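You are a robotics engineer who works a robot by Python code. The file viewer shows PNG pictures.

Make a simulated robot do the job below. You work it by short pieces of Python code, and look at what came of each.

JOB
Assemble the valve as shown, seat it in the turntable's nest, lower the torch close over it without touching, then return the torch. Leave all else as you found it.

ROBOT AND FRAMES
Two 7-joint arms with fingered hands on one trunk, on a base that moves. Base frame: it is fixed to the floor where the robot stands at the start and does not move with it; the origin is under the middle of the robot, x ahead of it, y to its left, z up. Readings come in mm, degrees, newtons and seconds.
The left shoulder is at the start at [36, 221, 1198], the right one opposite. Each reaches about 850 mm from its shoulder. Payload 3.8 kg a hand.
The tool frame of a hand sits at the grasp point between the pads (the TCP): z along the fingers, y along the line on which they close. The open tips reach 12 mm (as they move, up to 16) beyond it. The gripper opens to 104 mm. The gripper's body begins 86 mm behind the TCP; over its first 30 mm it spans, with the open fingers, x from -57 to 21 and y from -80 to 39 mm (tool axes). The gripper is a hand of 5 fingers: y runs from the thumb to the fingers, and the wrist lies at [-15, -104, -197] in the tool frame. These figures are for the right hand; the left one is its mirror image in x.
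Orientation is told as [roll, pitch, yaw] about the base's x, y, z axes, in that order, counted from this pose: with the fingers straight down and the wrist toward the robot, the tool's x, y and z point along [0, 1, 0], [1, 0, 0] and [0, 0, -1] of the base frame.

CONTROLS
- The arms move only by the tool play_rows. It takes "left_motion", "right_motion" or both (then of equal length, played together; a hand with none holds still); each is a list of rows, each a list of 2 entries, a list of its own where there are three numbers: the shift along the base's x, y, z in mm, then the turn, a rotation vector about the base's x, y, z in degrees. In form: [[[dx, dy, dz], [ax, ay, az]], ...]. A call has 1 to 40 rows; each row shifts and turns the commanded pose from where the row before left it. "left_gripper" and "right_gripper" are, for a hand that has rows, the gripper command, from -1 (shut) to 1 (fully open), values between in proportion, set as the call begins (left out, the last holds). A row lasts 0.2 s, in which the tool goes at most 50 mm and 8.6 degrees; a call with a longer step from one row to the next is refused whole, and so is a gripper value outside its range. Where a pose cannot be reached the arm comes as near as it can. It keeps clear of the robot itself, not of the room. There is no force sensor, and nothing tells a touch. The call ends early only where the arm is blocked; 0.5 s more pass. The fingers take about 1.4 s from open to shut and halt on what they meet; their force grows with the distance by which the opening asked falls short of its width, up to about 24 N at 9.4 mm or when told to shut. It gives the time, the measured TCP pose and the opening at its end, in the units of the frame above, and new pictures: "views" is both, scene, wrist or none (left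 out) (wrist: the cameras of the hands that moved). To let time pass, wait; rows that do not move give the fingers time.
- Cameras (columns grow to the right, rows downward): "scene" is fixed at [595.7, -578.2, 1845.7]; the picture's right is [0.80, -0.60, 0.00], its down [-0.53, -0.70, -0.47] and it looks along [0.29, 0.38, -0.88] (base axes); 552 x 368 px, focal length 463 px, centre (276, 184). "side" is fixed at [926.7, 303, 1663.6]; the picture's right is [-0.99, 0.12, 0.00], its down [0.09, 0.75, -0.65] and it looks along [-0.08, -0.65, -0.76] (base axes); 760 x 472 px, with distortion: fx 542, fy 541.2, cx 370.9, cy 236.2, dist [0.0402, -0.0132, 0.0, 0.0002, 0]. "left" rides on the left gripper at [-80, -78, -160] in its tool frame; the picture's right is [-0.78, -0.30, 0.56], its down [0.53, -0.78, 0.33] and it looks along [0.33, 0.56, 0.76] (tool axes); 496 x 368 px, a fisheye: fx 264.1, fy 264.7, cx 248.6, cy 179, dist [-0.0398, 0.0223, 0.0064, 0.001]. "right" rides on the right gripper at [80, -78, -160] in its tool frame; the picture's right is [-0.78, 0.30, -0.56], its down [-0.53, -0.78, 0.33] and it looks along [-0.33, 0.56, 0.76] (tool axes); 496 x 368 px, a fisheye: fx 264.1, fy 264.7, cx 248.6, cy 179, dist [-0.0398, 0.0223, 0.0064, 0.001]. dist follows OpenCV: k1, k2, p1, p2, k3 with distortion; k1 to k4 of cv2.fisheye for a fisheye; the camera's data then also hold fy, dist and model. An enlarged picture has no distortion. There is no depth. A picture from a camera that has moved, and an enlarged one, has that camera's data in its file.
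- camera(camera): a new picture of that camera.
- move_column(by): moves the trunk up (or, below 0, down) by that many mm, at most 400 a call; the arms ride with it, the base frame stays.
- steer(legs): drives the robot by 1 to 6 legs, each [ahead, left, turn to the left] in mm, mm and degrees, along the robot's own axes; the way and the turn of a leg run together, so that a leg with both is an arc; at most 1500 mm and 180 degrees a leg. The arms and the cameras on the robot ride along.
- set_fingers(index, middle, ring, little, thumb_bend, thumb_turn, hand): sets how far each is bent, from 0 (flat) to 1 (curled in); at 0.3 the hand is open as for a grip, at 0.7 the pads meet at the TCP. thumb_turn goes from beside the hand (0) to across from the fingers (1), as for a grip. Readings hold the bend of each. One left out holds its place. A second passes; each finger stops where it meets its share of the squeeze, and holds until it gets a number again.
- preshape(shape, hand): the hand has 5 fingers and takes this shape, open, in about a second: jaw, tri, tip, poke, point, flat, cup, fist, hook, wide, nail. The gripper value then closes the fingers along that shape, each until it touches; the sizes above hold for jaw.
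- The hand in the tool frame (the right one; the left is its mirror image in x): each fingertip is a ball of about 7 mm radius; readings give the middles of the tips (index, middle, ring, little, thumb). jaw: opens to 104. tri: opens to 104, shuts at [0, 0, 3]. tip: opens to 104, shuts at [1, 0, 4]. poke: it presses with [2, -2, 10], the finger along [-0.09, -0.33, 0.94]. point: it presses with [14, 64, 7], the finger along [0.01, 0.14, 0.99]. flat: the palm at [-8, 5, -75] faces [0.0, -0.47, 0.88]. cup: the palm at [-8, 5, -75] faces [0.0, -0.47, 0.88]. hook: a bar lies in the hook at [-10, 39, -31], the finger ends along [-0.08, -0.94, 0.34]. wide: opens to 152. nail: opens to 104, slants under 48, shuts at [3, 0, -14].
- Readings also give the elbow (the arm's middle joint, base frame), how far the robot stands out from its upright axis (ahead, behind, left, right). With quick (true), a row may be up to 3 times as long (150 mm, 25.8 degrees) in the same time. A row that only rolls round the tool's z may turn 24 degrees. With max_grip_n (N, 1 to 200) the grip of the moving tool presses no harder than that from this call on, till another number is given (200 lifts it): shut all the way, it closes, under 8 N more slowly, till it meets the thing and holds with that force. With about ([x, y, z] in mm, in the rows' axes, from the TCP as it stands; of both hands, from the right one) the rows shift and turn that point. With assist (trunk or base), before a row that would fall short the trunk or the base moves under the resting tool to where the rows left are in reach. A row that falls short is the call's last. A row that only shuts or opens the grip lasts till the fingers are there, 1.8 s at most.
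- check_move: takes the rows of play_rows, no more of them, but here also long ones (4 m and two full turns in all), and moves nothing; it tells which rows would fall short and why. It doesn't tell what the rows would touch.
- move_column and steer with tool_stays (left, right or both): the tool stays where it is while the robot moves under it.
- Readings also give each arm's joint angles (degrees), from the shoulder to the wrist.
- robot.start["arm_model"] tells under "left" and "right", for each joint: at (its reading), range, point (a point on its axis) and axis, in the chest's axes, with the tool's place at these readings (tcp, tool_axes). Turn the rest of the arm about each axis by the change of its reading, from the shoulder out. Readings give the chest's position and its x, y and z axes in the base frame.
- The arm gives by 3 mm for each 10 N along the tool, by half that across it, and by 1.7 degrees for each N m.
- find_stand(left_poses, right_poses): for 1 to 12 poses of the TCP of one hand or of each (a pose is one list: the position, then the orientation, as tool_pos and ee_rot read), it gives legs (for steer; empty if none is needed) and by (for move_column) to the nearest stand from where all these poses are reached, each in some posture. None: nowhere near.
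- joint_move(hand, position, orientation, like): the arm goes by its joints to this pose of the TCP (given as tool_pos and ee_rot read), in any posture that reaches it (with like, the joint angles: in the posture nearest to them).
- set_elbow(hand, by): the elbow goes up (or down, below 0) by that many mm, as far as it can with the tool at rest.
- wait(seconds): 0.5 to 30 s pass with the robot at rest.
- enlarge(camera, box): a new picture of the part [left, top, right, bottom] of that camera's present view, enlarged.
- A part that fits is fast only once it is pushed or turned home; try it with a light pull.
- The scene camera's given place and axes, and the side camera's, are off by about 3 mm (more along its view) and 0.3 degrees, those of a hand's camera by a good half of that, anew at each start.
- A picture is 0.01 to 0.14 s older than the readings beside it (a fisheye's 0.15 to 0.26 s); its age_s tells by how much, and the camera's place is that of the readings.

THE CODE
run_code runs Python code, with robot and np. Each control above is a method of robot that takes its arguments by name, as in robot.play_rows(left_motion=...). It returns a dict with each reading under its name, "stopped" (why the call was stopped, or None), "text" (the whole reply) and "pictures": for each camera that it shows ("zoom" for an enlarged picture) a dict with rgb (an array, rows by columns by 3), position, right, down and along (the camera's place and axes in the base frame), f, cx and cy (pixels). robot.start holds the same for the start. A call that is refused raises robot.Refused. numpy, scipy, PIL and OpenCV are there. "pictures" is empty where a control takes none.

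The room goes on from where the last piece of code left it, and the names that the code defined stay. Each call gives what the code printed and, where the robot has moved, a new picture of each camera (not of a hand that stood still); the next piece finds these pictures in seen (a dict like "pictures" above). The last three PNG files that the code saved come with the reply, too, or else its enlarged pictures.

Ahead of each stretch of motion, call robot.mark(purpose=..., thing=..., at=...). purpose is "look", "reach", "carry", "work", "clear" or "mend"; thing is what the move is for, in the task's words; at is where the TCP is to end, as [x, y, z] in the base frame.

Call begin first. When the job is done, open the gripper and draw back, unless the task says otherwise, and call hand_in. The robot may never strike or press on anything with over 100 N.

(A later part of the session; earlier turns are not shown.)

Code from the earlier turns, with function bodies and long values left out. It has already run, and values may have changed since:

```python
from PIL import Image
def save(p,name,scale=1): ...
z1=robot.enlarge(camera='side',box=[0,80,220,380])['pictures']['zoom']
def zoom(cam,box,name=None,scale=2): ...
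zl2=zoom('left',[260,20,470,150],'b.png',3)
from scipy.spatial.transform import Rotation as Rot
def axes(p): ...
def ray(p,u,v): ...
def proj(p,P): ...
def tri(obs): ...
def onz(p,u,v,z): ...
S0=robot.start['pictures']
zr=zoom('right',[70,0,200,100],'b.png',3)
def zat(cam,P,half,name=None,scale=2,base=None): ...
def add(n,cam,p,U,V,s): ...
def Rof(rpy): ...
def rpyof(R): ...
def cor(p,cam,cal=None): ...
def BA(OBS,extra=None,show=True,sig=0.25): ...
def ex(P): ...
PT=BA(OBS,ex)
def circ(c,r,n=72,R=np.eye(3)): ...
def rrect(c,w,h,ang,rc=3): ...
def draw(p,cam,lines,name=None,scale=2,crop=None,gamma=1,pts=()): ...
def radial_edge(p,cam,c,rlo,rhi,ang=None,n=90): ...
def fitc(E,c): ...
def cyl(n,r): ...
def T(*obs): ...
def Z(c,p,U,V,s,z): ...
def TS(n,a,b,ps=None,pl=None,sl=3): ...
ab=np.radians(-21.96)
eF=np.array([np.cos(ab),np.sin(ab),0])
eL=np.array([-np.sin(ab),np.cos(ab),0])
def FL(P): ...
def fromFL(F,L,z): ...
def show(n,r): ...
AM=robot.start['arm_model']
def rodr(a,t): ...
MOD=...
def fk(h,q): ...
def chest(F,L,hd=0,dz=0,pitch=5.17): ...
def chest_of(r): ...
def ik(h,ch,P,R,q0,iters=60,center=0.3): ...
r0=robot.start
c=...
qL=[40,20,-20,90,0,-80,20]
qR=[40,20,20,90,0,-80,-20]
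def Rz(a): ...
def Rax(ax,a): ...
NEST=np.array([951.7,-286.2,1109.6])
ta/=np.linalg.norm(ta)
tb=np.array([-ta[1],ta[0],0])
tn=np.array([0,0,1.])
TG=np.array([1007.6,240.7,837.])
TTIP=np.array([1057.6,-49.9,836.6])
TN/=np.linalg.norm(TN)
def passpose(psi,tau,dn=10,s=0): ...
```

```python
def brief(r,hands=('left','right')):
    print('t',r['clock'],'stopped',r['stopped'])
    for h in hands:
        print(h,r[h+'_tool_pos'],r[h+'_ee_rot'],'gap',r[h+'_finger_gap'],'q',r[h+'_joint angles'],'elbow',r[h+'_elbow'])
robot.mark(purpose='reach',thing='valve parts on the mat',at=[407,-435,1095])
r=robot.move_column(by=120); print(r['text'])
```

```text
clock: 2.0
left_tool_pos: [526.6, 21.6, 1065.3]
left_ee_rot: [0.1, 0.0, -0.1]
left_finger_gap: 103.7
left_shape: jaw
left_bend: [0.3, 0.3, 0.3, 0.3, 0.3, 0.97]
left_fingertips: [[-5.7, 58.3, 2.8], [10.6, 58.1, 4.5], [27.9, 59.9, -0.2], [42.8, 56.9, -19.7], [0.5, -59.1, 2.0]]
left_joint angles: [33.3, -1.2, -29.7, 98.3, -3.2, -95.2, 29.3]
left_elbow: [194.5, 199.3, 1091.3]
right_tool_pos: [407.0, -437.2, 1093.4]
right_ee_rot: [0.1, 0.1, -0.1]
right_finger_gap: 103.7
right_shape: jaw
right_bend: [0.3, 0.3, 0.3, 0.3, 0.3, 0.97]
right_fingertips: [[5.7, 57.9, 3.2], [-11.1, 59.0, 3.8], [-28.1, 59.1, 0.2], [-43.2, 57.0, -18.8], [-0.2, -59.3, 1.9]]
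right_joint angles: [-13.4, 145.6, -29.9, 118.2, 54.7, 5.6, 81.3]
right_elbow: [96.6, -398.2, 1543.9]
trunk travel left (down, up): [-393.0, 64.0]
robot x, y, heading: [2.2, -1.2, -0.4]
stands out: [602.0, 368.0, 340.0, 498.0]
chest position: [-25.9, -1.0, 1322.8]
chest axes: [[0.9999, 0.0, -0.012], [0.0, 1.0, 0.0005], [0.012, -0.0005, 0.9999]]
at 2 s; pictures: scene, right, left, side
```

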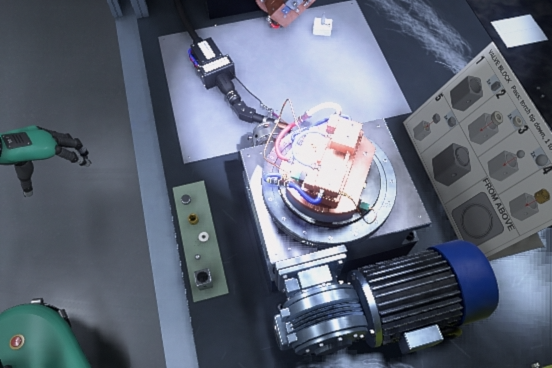

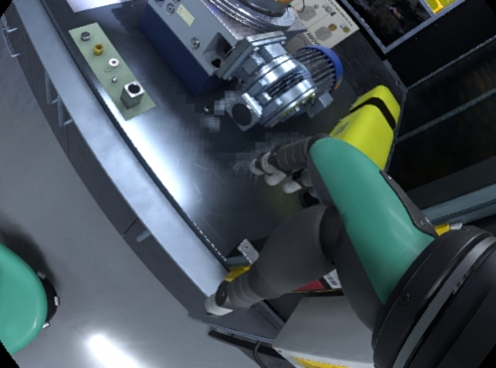

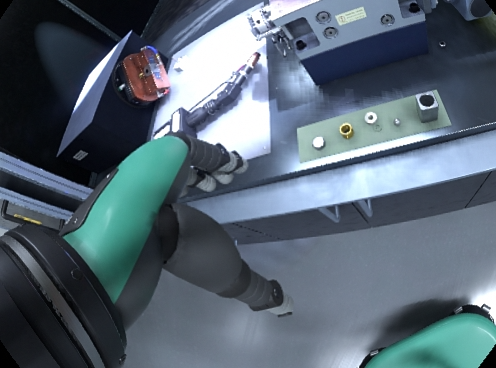

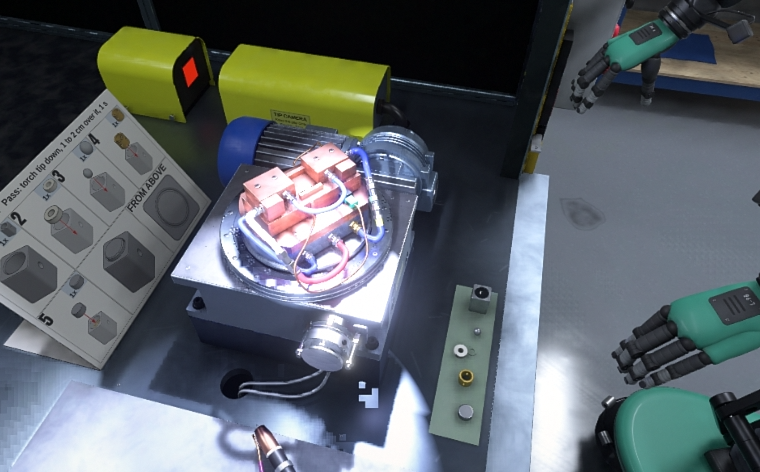

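```python
S1=dict(seen)
def chest(F,L,hd=0,dz=0):
    R=Rz(np.degrees(ab)+hd); return fromFL(F,L,1322.8+dz)+R@[-26,0,0],R@Rax([0,1,0],0.7)
for F,L in [(280,100),(280,150),(300,100),(300,150),(300,200)]:
    ch=chest(F,L); print('stand',F,L)
    for tau in (0,20):
        s=''
        Pg,Rg,_,_=passpose(0,tau); q,e,m,_=ik('left',ch,Pg,Rg,qL); s+=f' tau {tau} pick e{e:.0f} m{m:.0f} |'
        for psi in (-10,-22,-35,-45,-60):
            _,_,P,R=passpose(psi,tau); q2,e,m,_=ik('left',ch,P,R,[90,40,-40,50,0,0,0],100); s+=f' psi{psi} e{e:.0f} m{m:.0f}'
        print(s)
    s=''
    for yaw,pit in [(-57.8,0),(-57.8,-15),(32.2,0),(32.2,-15)]:
        R=Rz(yaw)@Rof([0,pit,0]); q,e,m,_=ik('right',ch,NEST+[0,0,40],R,qR); s+=f' ({yaw},{pit}) e{e:.0f} m{m:.0f}'
    for n in('bore','seat','cap'):
        q,e,m,_=ik('right',ch,PT[n],Rof([0,0,-22]),qR); s+=f' {n} e{e:.0f} m{m:.0f}'
    print(s)
zz1=zoom('side',[580,360,760,472],'a.png',1.5); zz2=zoom('scene',[0,280,130,368],'b.png',2); zz3=zoom('right',[0,230,120,368],'c.png',2)
```

```text
stand 280 100
 tau 0 pick e0 m46 | psi-10 e0 m9 psi-22 e0 m23 psi-35 e0 m33 psi-45 e0 m37 psi-60 e0 m41
 tau 20 pick e0 m52 | psi-10 e0 m25 psi-22 e0 m15 psi-35 e0 m40 psi-45 e0 m42 psi-60 e0 m41
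 (-57.8,0) e31 m2 (-57.8,-15) e48 m0 (32.2,0) e31 m14 (32.2,-15) e1 m9 bore e0 m39 seat e0 m31 cap e0 m18
stand 280 150
 tau 0 pick e0 m55 | psi-10 e24 m0 psi-22 e0 m10 psi-35 e0 m23 psi-45 e0 m29 psi-60 e0 m33
 tau 20 pick e0 m53 | psi-10 e0 m14 psi-22 e0 m10 psi-35 e0 m32 psi-45 e0 m34 psi-60 e0 m34
 (-57.8,0) e15 m7 (-57.8,-15) e0 m14 (32.2,0) e22 m7 (32.2,-15) e0 m20 bore e0 m36 seat e0 m35 cap e0 m25
stand 300 100
 tau 0 pick e0 m54 | psi-10 e0 m15 psi-22 e0 m26 psi-35 e0 m36 psi-45 e0 m41 psi-60 e0 m44
 tau 20 pick e0 m57 | psi-10 e0 m28 psi-22 e0 m36 psi-35 e0 m43 psi-45 e0 m45 psi-60 e0 m45
 (-57.8,0) e15 m5 (-57.8,-15) e0 m8 (32.2,0) e15 m15 (32.2,-15) e0 m27 bore e0 m35 seat e0 m31 cap e0 m19
stand 300 150
 tau 0 pick e0 m57 | psi-10 e53 m0 psi-22 e0 m15 psi-35 e0 m27 psi-45 e0 m32 psi-60 e0 m37
 tau 20 pick e0 m55 | psi-10 e0 m18 psi-22 e0 m27 psi-35 e0 m33 psi-45 e0 m38 psi-60 e0 m38
 (-57.8,0) e0 m11 (-57.8,-15) e0 m19 (32.2,0) e8 m16 (32.2,-15) e0 m31 bore e0 m32 seat e0 m35 cap e0 m25
stand 300 200
 tau 0 pick e0 m55 | psi-10 e77 m0 psi-22 e28 m0 psi-35 e0 m16 psi-45 e0 m22 psi-60 e0 m28
 tau 20 pick e0 m52 | psi-10 e0 m4 psi-22 e0 m16 psi-35 e0 m24 psi-45 e0 m29 psi-60 e0 m30
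 (-57.8,0) e0 m21 (-57.8,-15) e0 m24 (32.2,0) e4 m12 (32.2,-15) e0 m35 bore e0 m31 seat e0 m39 cap e0 m31
at 2 s; pictures: a.png, b.png, c.png
```

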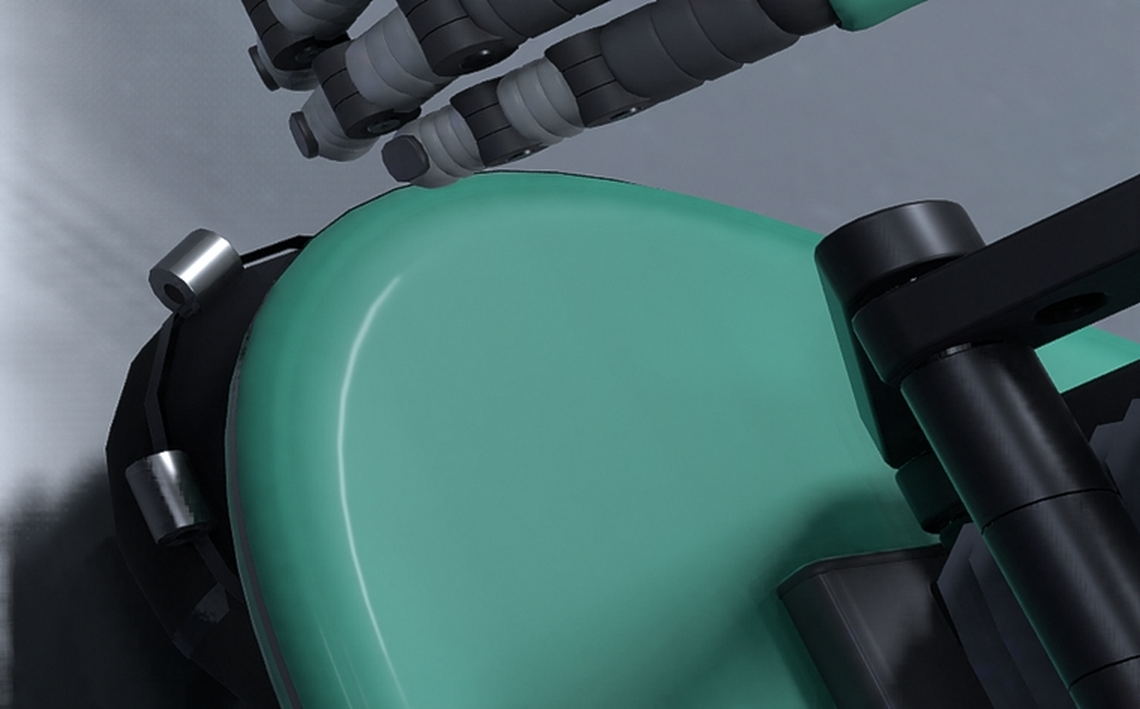

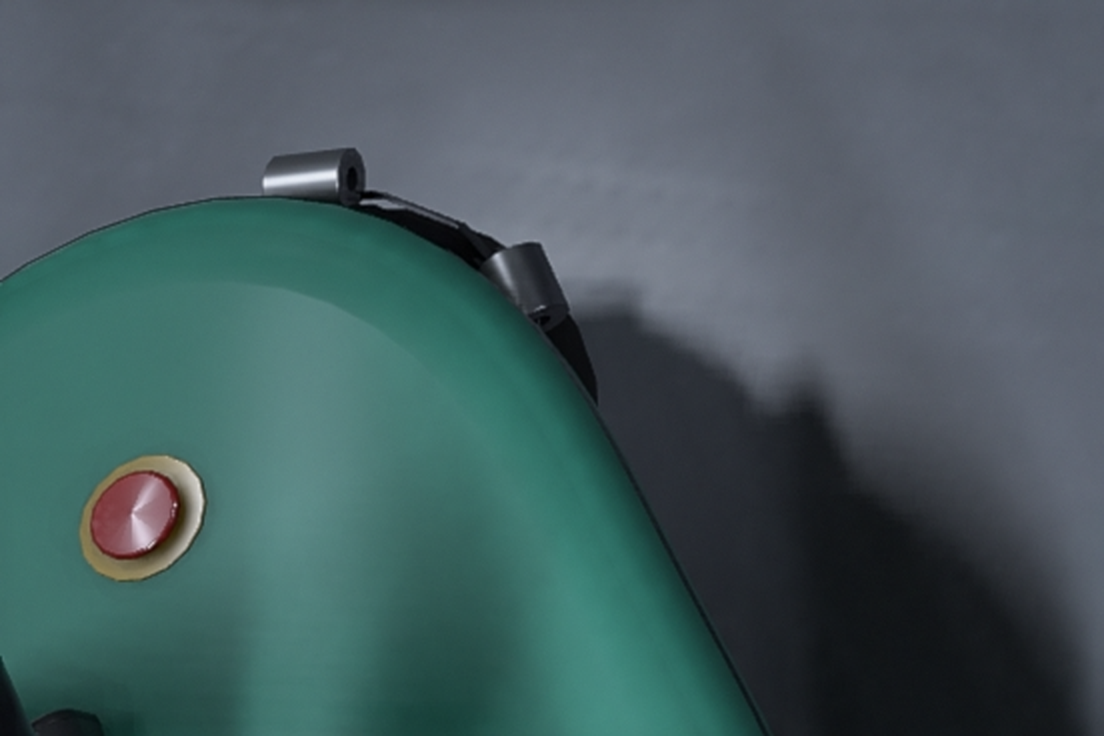

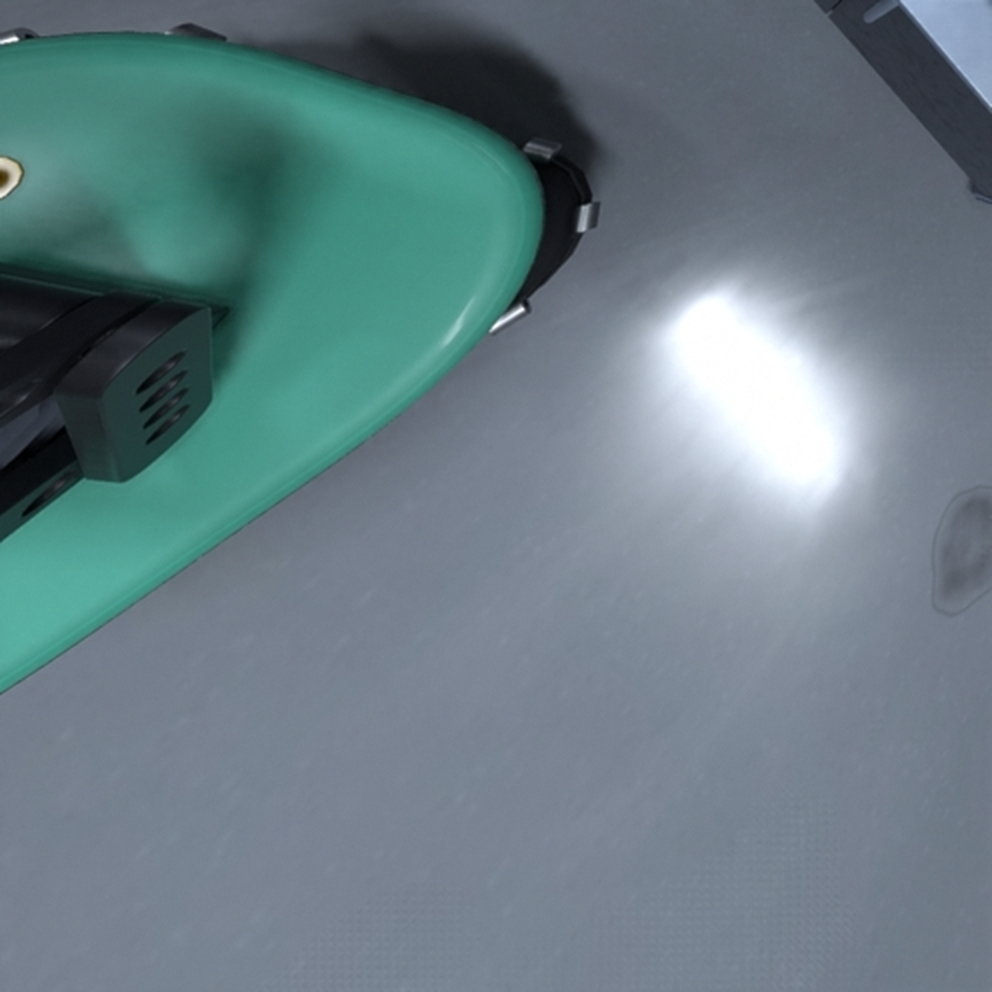

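```python
print(T(('side',zz1,195,268,1.5),('right',zz3,588,216,2)),T(('side',zz1,168,495,1.5),('right',zz3,541,150,2)))
print(T(('scene',zz2,527,285,2),('right',zz3,198,32,2)))
print('torso link',Z('side',zz1,850,230,1.5,500),Z('side',zz1,850,230,1.5,700),Z('side',zz1,850,230,1.5,900),Z('right',zz3,200,330,2,400),Z('right',zz3,200,330,2,500))
def pose(r,h): return np.array(r[h+'_tool_pos']),Rof(r[h+'_ee_rot'])
def rows_line(P0,Ra,P1,Rb,step=35,rstep=7,n=None,ease=True):
    rv=Rot.from_matrix(Rb@Ra.T).as_rotvec(degrees=True); d=np.array(P1,float)-P0
    if n is None: n=max(1,int(np.ceil(max(np.linalg.norm(d)/step,np.linalg.norm(rv)/rstep)*(1.3 if ease else 1))))
    t=np.linspace(0,1,n+1); s=0.5*t+0.5*(3*t**2-2*t**3) if ease else t
    return [[(d*w).tolist(),(rv*w).tolist()] for w in np.diff(s)]
PL,RL=pose(r,'left'); PR,RR=pose(r,'right')
rowsL=rows_line(PL,RL,[380,270,1020],Rof([0,0,0]))
print(robot.check_move(left_motion=rowsL)['text'])
rowsR=rows_line(PR,RR,[400,-60,960],Rof([0,0,0]))
print(robot.check_move(right_motion=rowsR)['text'])
c=chest_of(r)
print(ik('right',c,[400,-60,960],Rof([0,0,0]),qR))
print(ik('left',c,[380,270,1020],Rof([0,0,0]),qL))
```

```text
(array([ 162.42, -277.38,  166.04]), [3.26, 3.26]) (array([ 215.63, -179.19,  164.97]), [2.34, 2.34])
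(array([230.61, 145.13, 231.93]), [3.51, 3.51])
torso link [  91.86 -130.25  500.  ] [235.34 -55.65 700.  ] [378.82  18.95 900.  ] [  65.28 -111.49  400.  ] [  96.27 -139.95  500.  ]
every row is in reach
left fingertips at the last pose, as now bent (base frame): [[437.0, 265.0, 1019.0], [438.0, 282.0, 1018.0], [439.0, 299.0, 1022.0], [436.0, 314.0, 1041.0], [320.0, 271.0, 1020.0]]
right hand would fall short: row 13, 14, 15 (row 13: joint 1, 2 at its end (1 is at the shoulder); short by 19.0 mm and 0.0 degrees; another posture of the arm reaches the last pose; with assist the robot looks for a place from which the rows are in reach)
right fingertips at the last pose, as now bent (base frame): [[458.0, -52.0, 960.0], [459.0, -69.0, 959.0], [459.0, -86.0, 963.0], [457.0, -101.0, 982.0], [341.0, -58.0, 961.0]]
(array([  4.93,  12.87, -34.5 , 121.  ,  -8.76, -87.1 ,  36.06]), np.float64(2.5245153671336167e-13), np.float64(23.00019053574495), array([[  13.8 , -153.  , 1322.55],
       [  13.8 , -222.  , 1322.51],
       [  20.2 , -241.46, 1237.41],
       [  59.6 , -270.52, 1036.73],
       [ 144.95, -206.14, 1057.88],
       [ 295.62,  -75.01, 1157.22],
       [ 328.71,  -75.02, 1113.36]]))
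(array([-12.77,  58.43,  -0.33, 135.91,  34.33, -72.58,  40.06]), np.float64(1.4389913923442074e-13), np.float64(8.091082159813851), array([[  13.8 ,  151.2 , 1322.6 ],
       [  13.8 ,  220.2 , 1322.63],
       [   3.14,  294.85, 1278.03],
       [   6.95,  468.99, 1167.04],
       [ 105.29,  421.99, 1172.55],
       [ 275.51,  285.01, 1217.21],
       [ 308.59,  285.01, 1173.36]]))
at 2 s; pictures: scene, side
```

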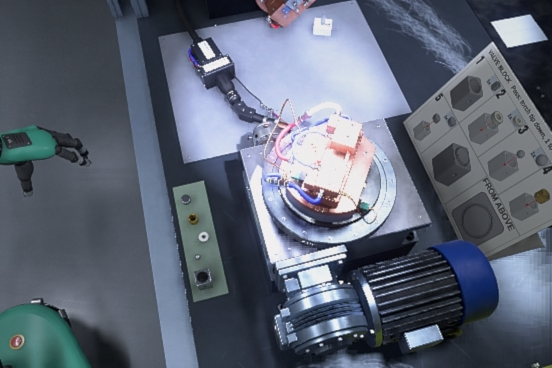

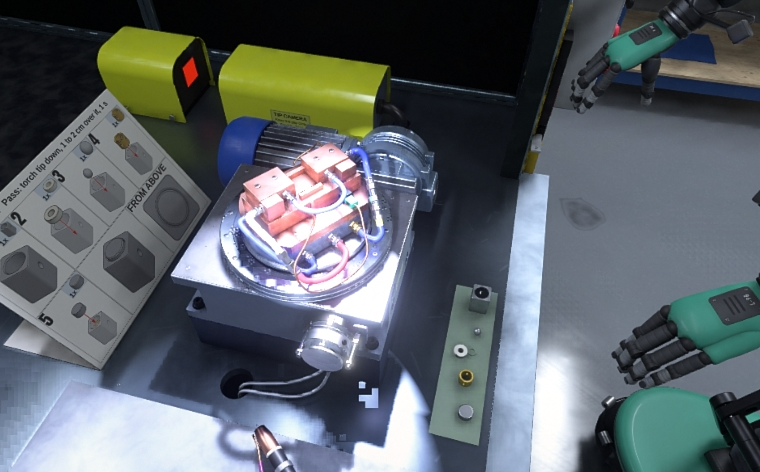

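```python
qR=[10,20,-35,115,0,-85,35]
robot.mark(purpose='reach',thing='torch',at=[420,420,1020])
rowsL=rows_line(PL,RL,[420,420,1020],Rof([0,0,0]),step=45)
r=robot.play_rows(left_motion=rowsL); brief(r,['left'])
robot.mark(purpose='reach',thing='white seat',at=[400,-40,950])
q,e,m,_=ik('right',chest_of(r),[400,-40,950],Rof([0,0,0]),qR); print(q,e,m)
r=robot.joint_move(hand='right',position=[400,-40,950],orientation=[0,0,0],like=q.round(1).tolist()); print(r['text'])
```

```text
t 4.9 stopped None
left [419.5, 424.0, 1022.4] [-0.1, -0.2, -0.1] gap 103.7 q [-8.6, 40.7, 22.5, 114.7, 45.5, -76.6, 0.6] elbow [3.6, 420.5, 1106.5]
[ 10.72  17.02 -42.16 117.9   -6.35 -86.97  44.85] 2.655980749354583e-14 26.097507190242695
clock: 9.3
left_tool_pos: [419.9, 423.8, 1022.5]
left_ee_rot: [0.0, -0.1, -0.1]
left_finger_gap: 103.7
left_shape: jaw
left_bend: [0.3, 0.3, 0.3, 0.3, 0.3, 0.97]
left_fingertips: [[-5.7, 58.3, 2.8], [10.6, 58.1, 4.5], [27.9, 59.9, -0.2], [42.8, 56.9, -19.7], [0.5, -59.1, 2.0]]
left_joint angles: [-8.5, 40.8, 22.4, 114.8, 45.4, -76.7, 0.7]
left_elbow: [3.6, 420.5, 1106.5]
right_tool_pos: [400.4, -38.8, 949.7]
right_ee_rot: [-0.2, -0.2, -0.2]
right_finger_gap: 103.8
right_shape: jaw
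right_bend: [0.3, 0.3, 0.3, 0.3, 0.3, 0.97]
right_fingertips: [[5.7, 57.9, 3.2], [-11.1, 59.0, 3.8], [-28.1, 59.1, 0.2], [-43.2, 57.0, -18.8], [-0.2, -59.3, 1.9]]
right_joint angles: [10.5, 16.5, -41.9, 118.1, -7.0, -87.2, 44.4]
right_elbow: [85.1, -284.1, 1044.7]
trunk travel left (down, up): [-393.0, 64.0]
robot x, y, heading: [2.2, -1.2, -0.4]
stands out: [496.0, 368.0, 486.0, 352.0]
chest position: [-26.1, 0.3, 1323.4]
chest axes: [[0.9999, 0.0, -0.0122], [0.0, 1.0, -0.0002], [0.0122, 0.0002, 0.9999]]
at 9 s; pictures: scene, right, left, side
```

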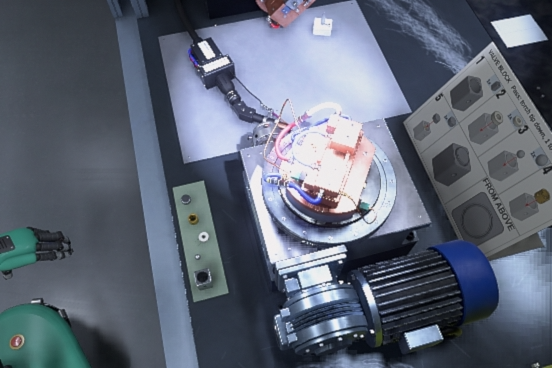

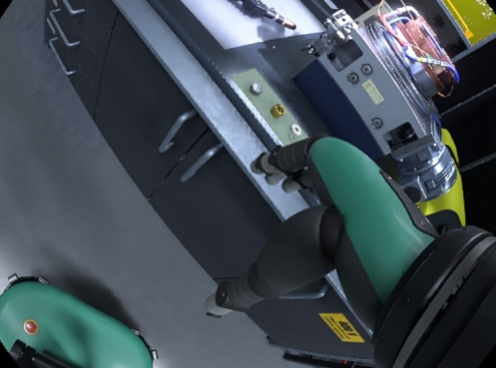

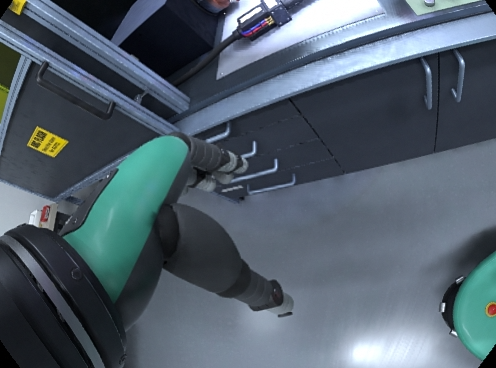

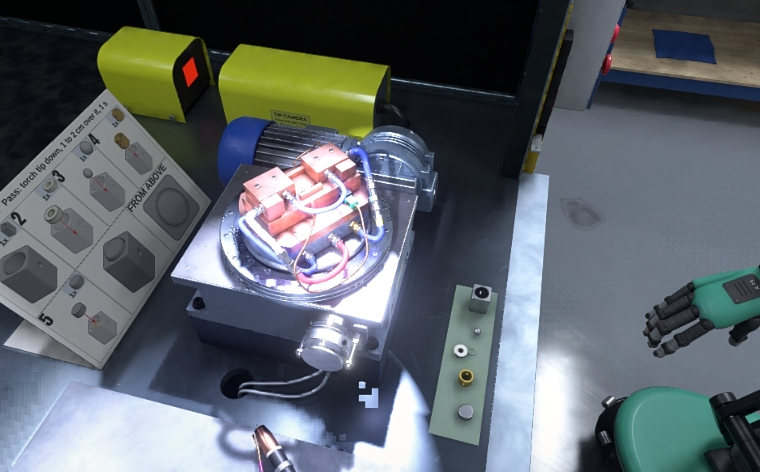

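```python
S2=dict(seen)
zc_r2=zoom('right',[222,62,312,152])
zc_l2=zoom('left',[160,0,310,100])
D=fromFL(308,170,0); v=Rz(11)@D/0.9939; print(v)
robot.mark(purpose='reach',thing='white seat',at=fromFL(708,130,950).round().tolist())
r=robot.steer(legs=[[float(v[0]),float(v[1]),-22.0]]); print(r['text'])
print(FL(r['right_tool_pos']),FL(r['left_tool_pos']),FL(r['chest position']))
```

```text
[336.76 109.01   0.  ]
clock: 12.5
left_tool_pos: [897.8, 282.5, 1022.8]
left_ee_rot: [0.0, 0.0, -21.5]
left_finger_gap: 103.7
left_shape: jaw
left_bend: [0.3, 0.3, 0.3, 0.3, 0.3, 0.97]
left_fingertips: [[-5.7, 58.3, 2.8], [10.6, 58.1, 4.5], [27.9, 59.9, -0.2], [42.8, 56.9, -19.7], [0.5, -59.1, 2.0]]
left_joint angles: [-8.5, 40.8, 22.4, 114.8, 45.4, -76.7, 0.7]
left_elbow: [512.3, 433.0, 1107.9]
right_tool_pos: [710.4, -139.7, 949.5]
right_ee_rot: [0.1, 0.0, -21.6]
right_finger_gap: 103.8
right_shape: jaw
right_bend: [0.3, 0.3, 0.3, 0.3, 0.3, 0.97]
right_fingertips: [[5.7, 57.9, 3.2], [-11.1, 59.0, 3.8], [-28.1, 59.1, 0.2], [-43.2, 57.0, -18.8], [-0.2, -59.3, 1.9]]
right_joint angles: [10.4, 16.5, -41.7, 118.0, -6.5, -87.1, 44.3]
right_elbow: [328.0, -255.7, 1046.0]
trunk travel left (down, up): [-392.0, 64.0]
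robot x, y, heading: [352.3, 45.2, -21.3]
stands out: [495.0, 373.0, 486.0, 353.0]
chest position: [327.9, 52.3, 1323.4]
chest axes: [[0.9303, -0.3667, -0.011], [0.3667, 0.9303, 0.0002], [0.0101, -0.0042, 0.9999]]
[711.1 136.1 949.5] [ 727.02  597.74 1022.8 ] [ 284.55  171.13 1323.4 ]
at 13 s; pictures: scene, right, left, side, 041_zoom.png, 042_zoom.png
```

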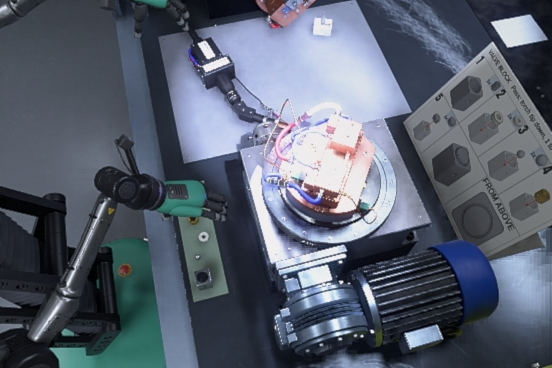

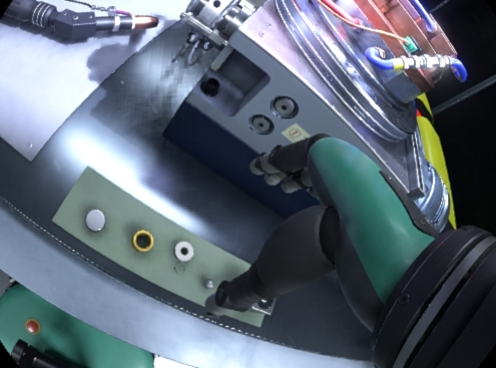

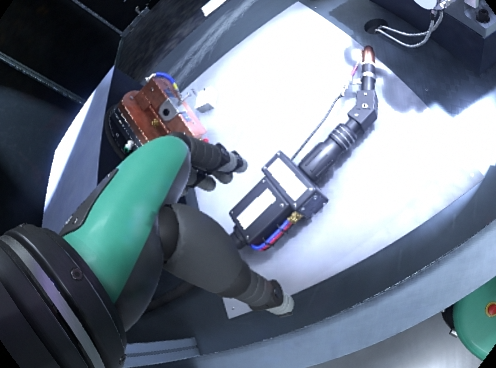

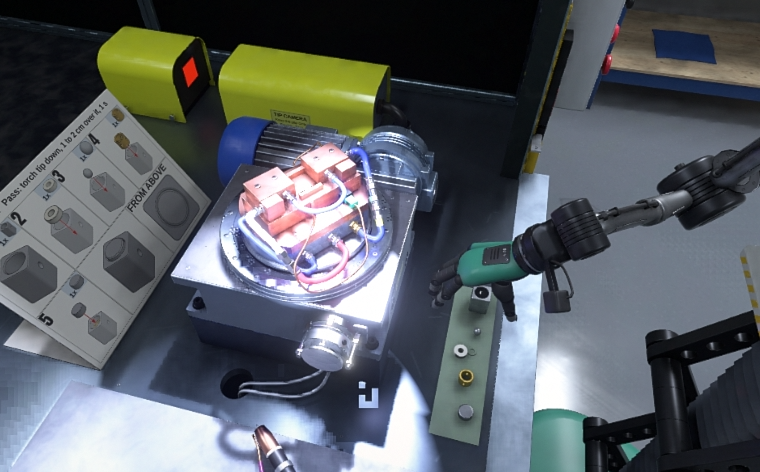

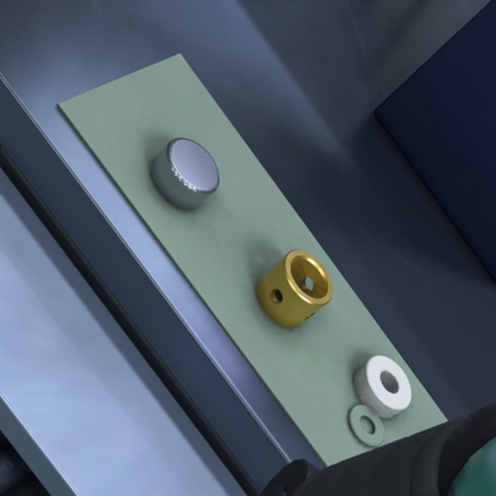

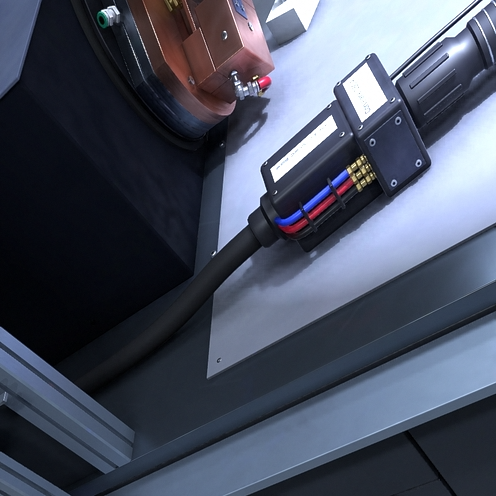

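```python
robot.mark(purpose='reach',thing='white seat',at=[708,-146,822])
r=robot.preshape(shape='tri',hand='right'); print(r['right_fingertips'],r['right_bend'],r['right_finger_gap'],r['right_tool_pos'],r['right_ee_rot'])
S3={c:robot.camera(camera=c)['pictures'][c] for c in('right','left')}
zc_r3a=zat('right',[719,-65,815],55,None,base=S3['right'])
zc_r3b=zat('right',[690,-160,810],40,None,base=S3['right'])
zm=PT['mat1'][2]
i1=draw(zc_r3a,'right',[circ(PT['cage'],11.47),circ(PT['cap'],10.5)],None,2,pts=[PT['mat3'],PT['mat4']])
i2=draw(zc_r3b,'right',[circ(PT['seat'],11.9),circ(PT['seat'],5),circ(PT['washer'],9)],None,2,pts=[PT['ball']])
Image.fromarray(np.hstack([i1,i2])).save('a.png')
```

```text
[[8.2, 57.9, 3.0], [-8.9, 58.4, 4.1], [-25.6, -7.2, -53.0], [-37.3, -8.8, -57.1], [0.0, -59.8, 1.6]] [0.31, 0.3, 0.94, 0.93, 0.3, 0.97] 102.2 [711.2, -141.3, 949.7] [0.1, 0.1, -21.6]
at 13 s; pictures: scene, side, a.png
```

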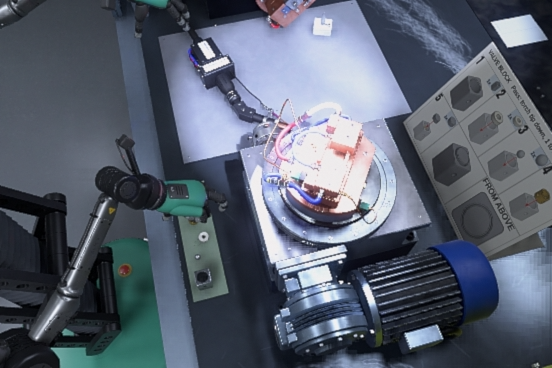

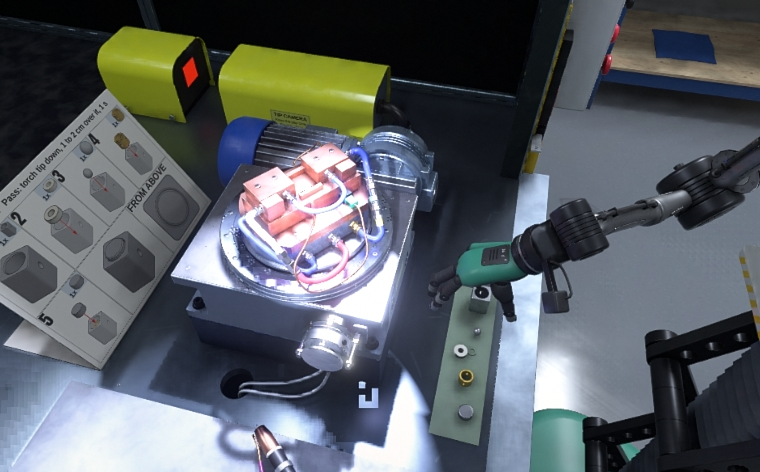

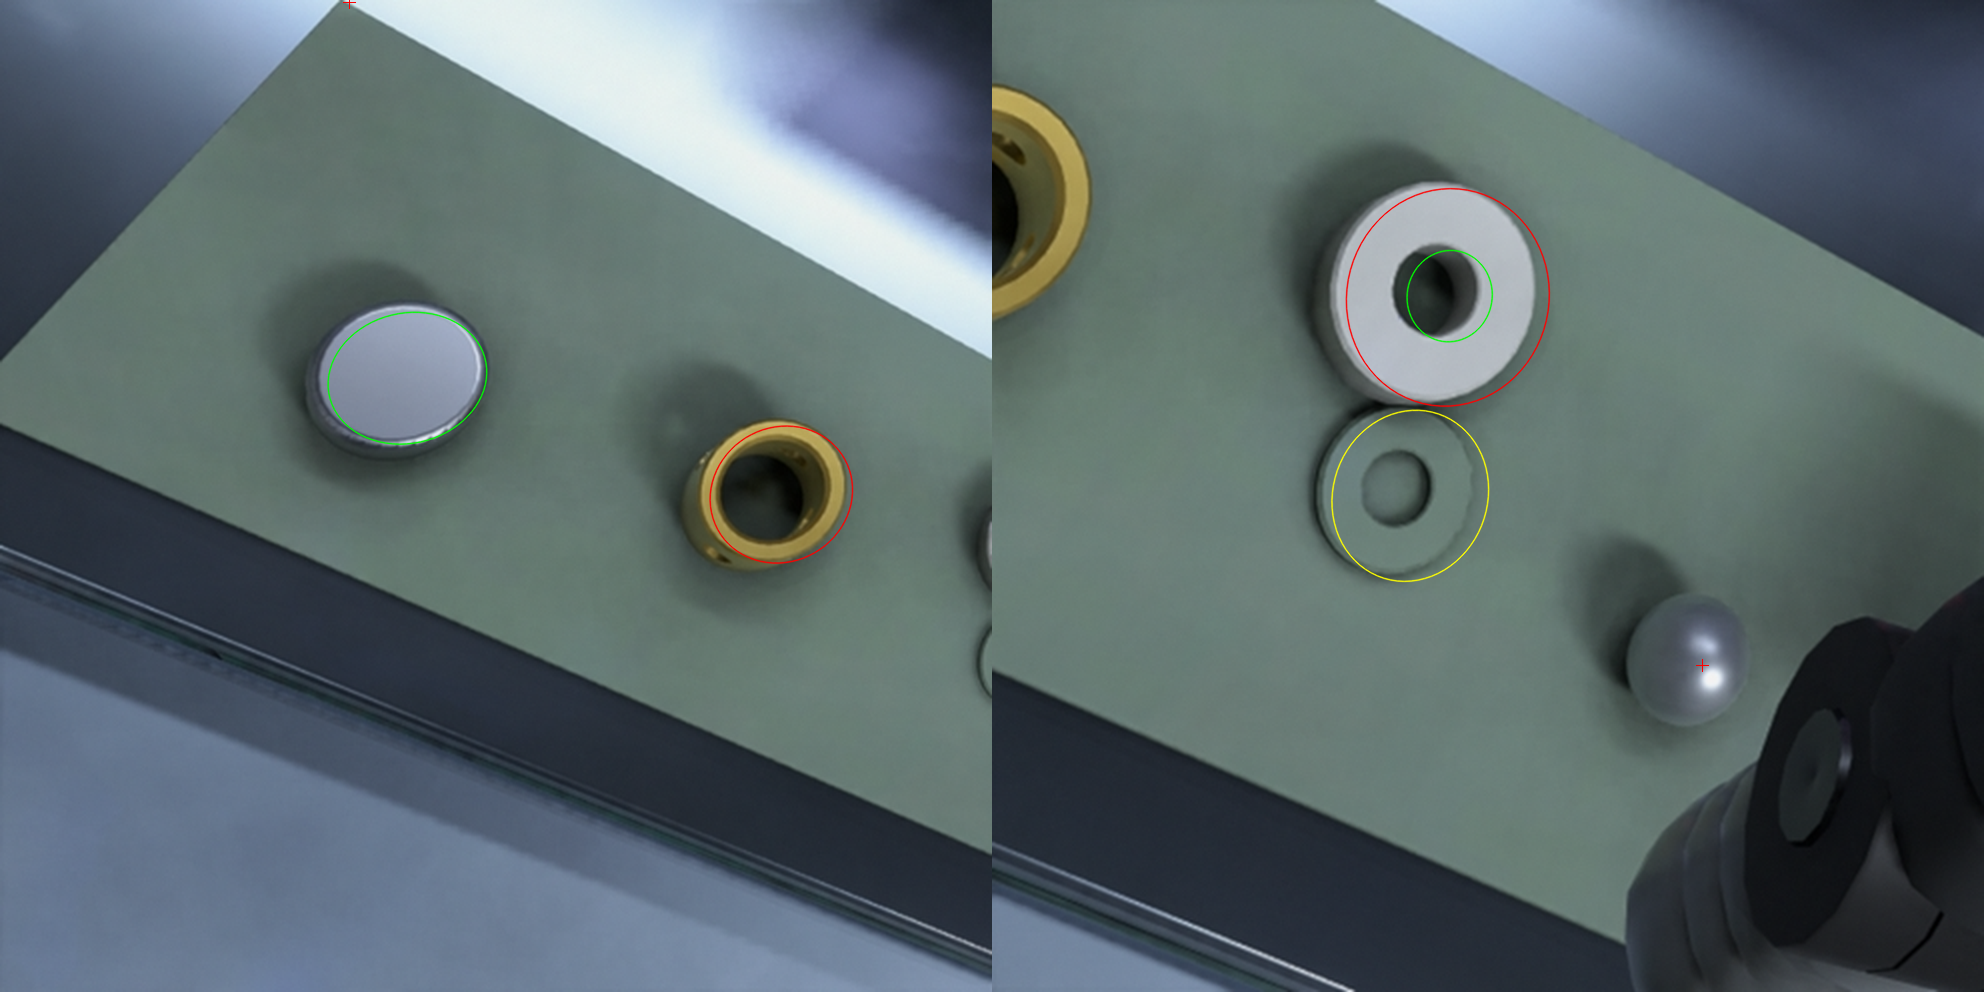

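```python
CMD={h:list(pose(r,h)) for h in('left','right')}
CMD['right']=[np.array([710.8,-140.5,949.6]),Rof([0.1,0.05,-21.6])]
LOG=[]
def gval(w,full=102.2): return float(np.clip(2*w/full-1,-1,1))
def play(h,rows,grip=None,**kw):
    global r
    a={h+'_motion':rows}
    if grip is not None: a[h+'_gripper']=grip
    r=robot.play_rows(**a,**kw)
    for d,w in rows:
        CMD[h][0]=CMD[h][0]+np.array(d); CMD[h][1]=Rot.from_rotvec(np.radians(w)).as_matrix()@CMD[h][1]
    P,R=pose(r,h); LOG.append((h,CMD[h][0].copy(),P))
    print('t',r['clock'],'stop',r['stopped'],'| cmd',CMD[h][0],rpyof(CMD[h][1]),'| read',P,r[h+'_ee_rot'],'gap',r[h+'_finger_gap'])
    ft=np.array(r[h+'_fingertips']); print(' tips',ft.tolist(),'q',r[h+'_joint angles'])
    if 'short' in r['text'] or r['stopped']: print(r['text'])
    return r
def goto(h,P,R=None,grip=None,step=35,rstep=7,n=None,**kw):
    R=CMD[h][1] if R is None else R
    return play(h,rows_line(CMD[h][0],CMD[h][1],P,R,step,rstep,n),grip,**kw)
RG=Rof([0,0,-35])
seat=PT['seat'].copy()
goto('right',[seat[0],seat[1]+0.8,841],RG,grip=gval(40),n=7)
```

```text
t 15.3 stop None | cmd [ 707.78 -145.6   841.  ] [  0.   0. -35.] | read [ 708.8 -144.5  840. ] [0.1, 0.1, -35.2] gap 40.5
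 tips [[9.6, 26.7, 4.9], [-8.1, 27.0, 4.1], [-25.2, -6.1, -55.7], [-36.2, -7.0, -61.3], [-0.1, -27.6, 3.2]] q [4.8, 11.9, -43.2, 100.9, -20.1, -76.2, 60.4]
at 15 s; pictures: scene, right, side
```

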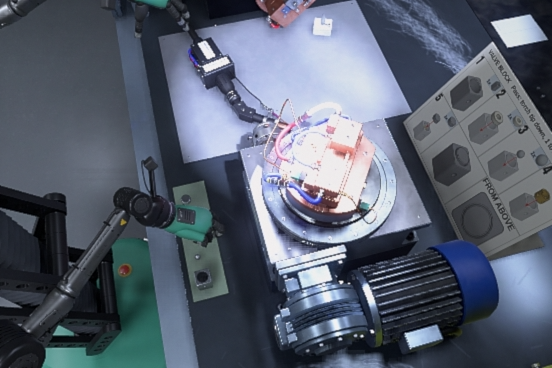

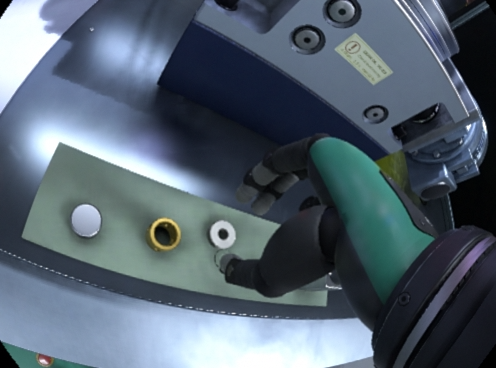

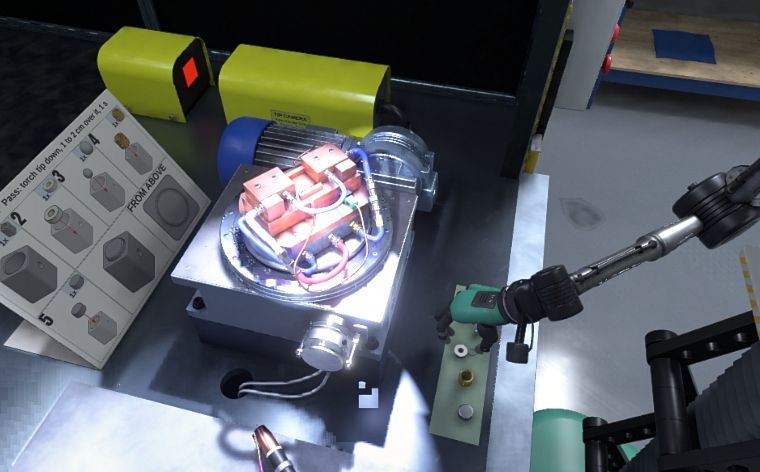

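```python
def tipsW(r,h='right'):
    P,R=pose(r,h); return P+np.array(r[h+'_fingertips'])@R.T
def sph(p,c,rad):
    d=np.array(c)-p['position']; d/=np.linalg.norm(d); a=np.cross(d,[0,0,1.]); a/=np.linalg.norm(a); return circ(c,rad,R=np.c_[a,np.cross(d,a),d])
BASE={'side':S0['side'],'scene':S0['scene']}
def look(cam,P,half):
    return zat(cam,P,half,None,base=BASE.get(cam))
tw=tipsW(r); print(tw)
h1s=look('side',[708,-146,825],30); h1r=look('right',[708,-146,825],45); h1c=look('scene',[708,-146,825],25)
for p,c,n,s in((h1s,'side','a.png',2),(h1r,'right','b.png',2.5),(h1c,'scene','c.png',2.5)):
    draw(p,c,[sph(p,tw[i],7) for i in(0,1,4)]+[circ(PT['seat'],11.9)],n,s,gamma=0.7)
```

```text
[[ 736.15 -152.03  835.07]
 [ 726.19 -166.67  835.84]
 [ 689.31 -161.71  895.67]
 [ 682.24 -170.19  901.25]
 [ 686.19 -128.66  836.85]]
at 15 s; pictures: a.png, b.png, c.png
```

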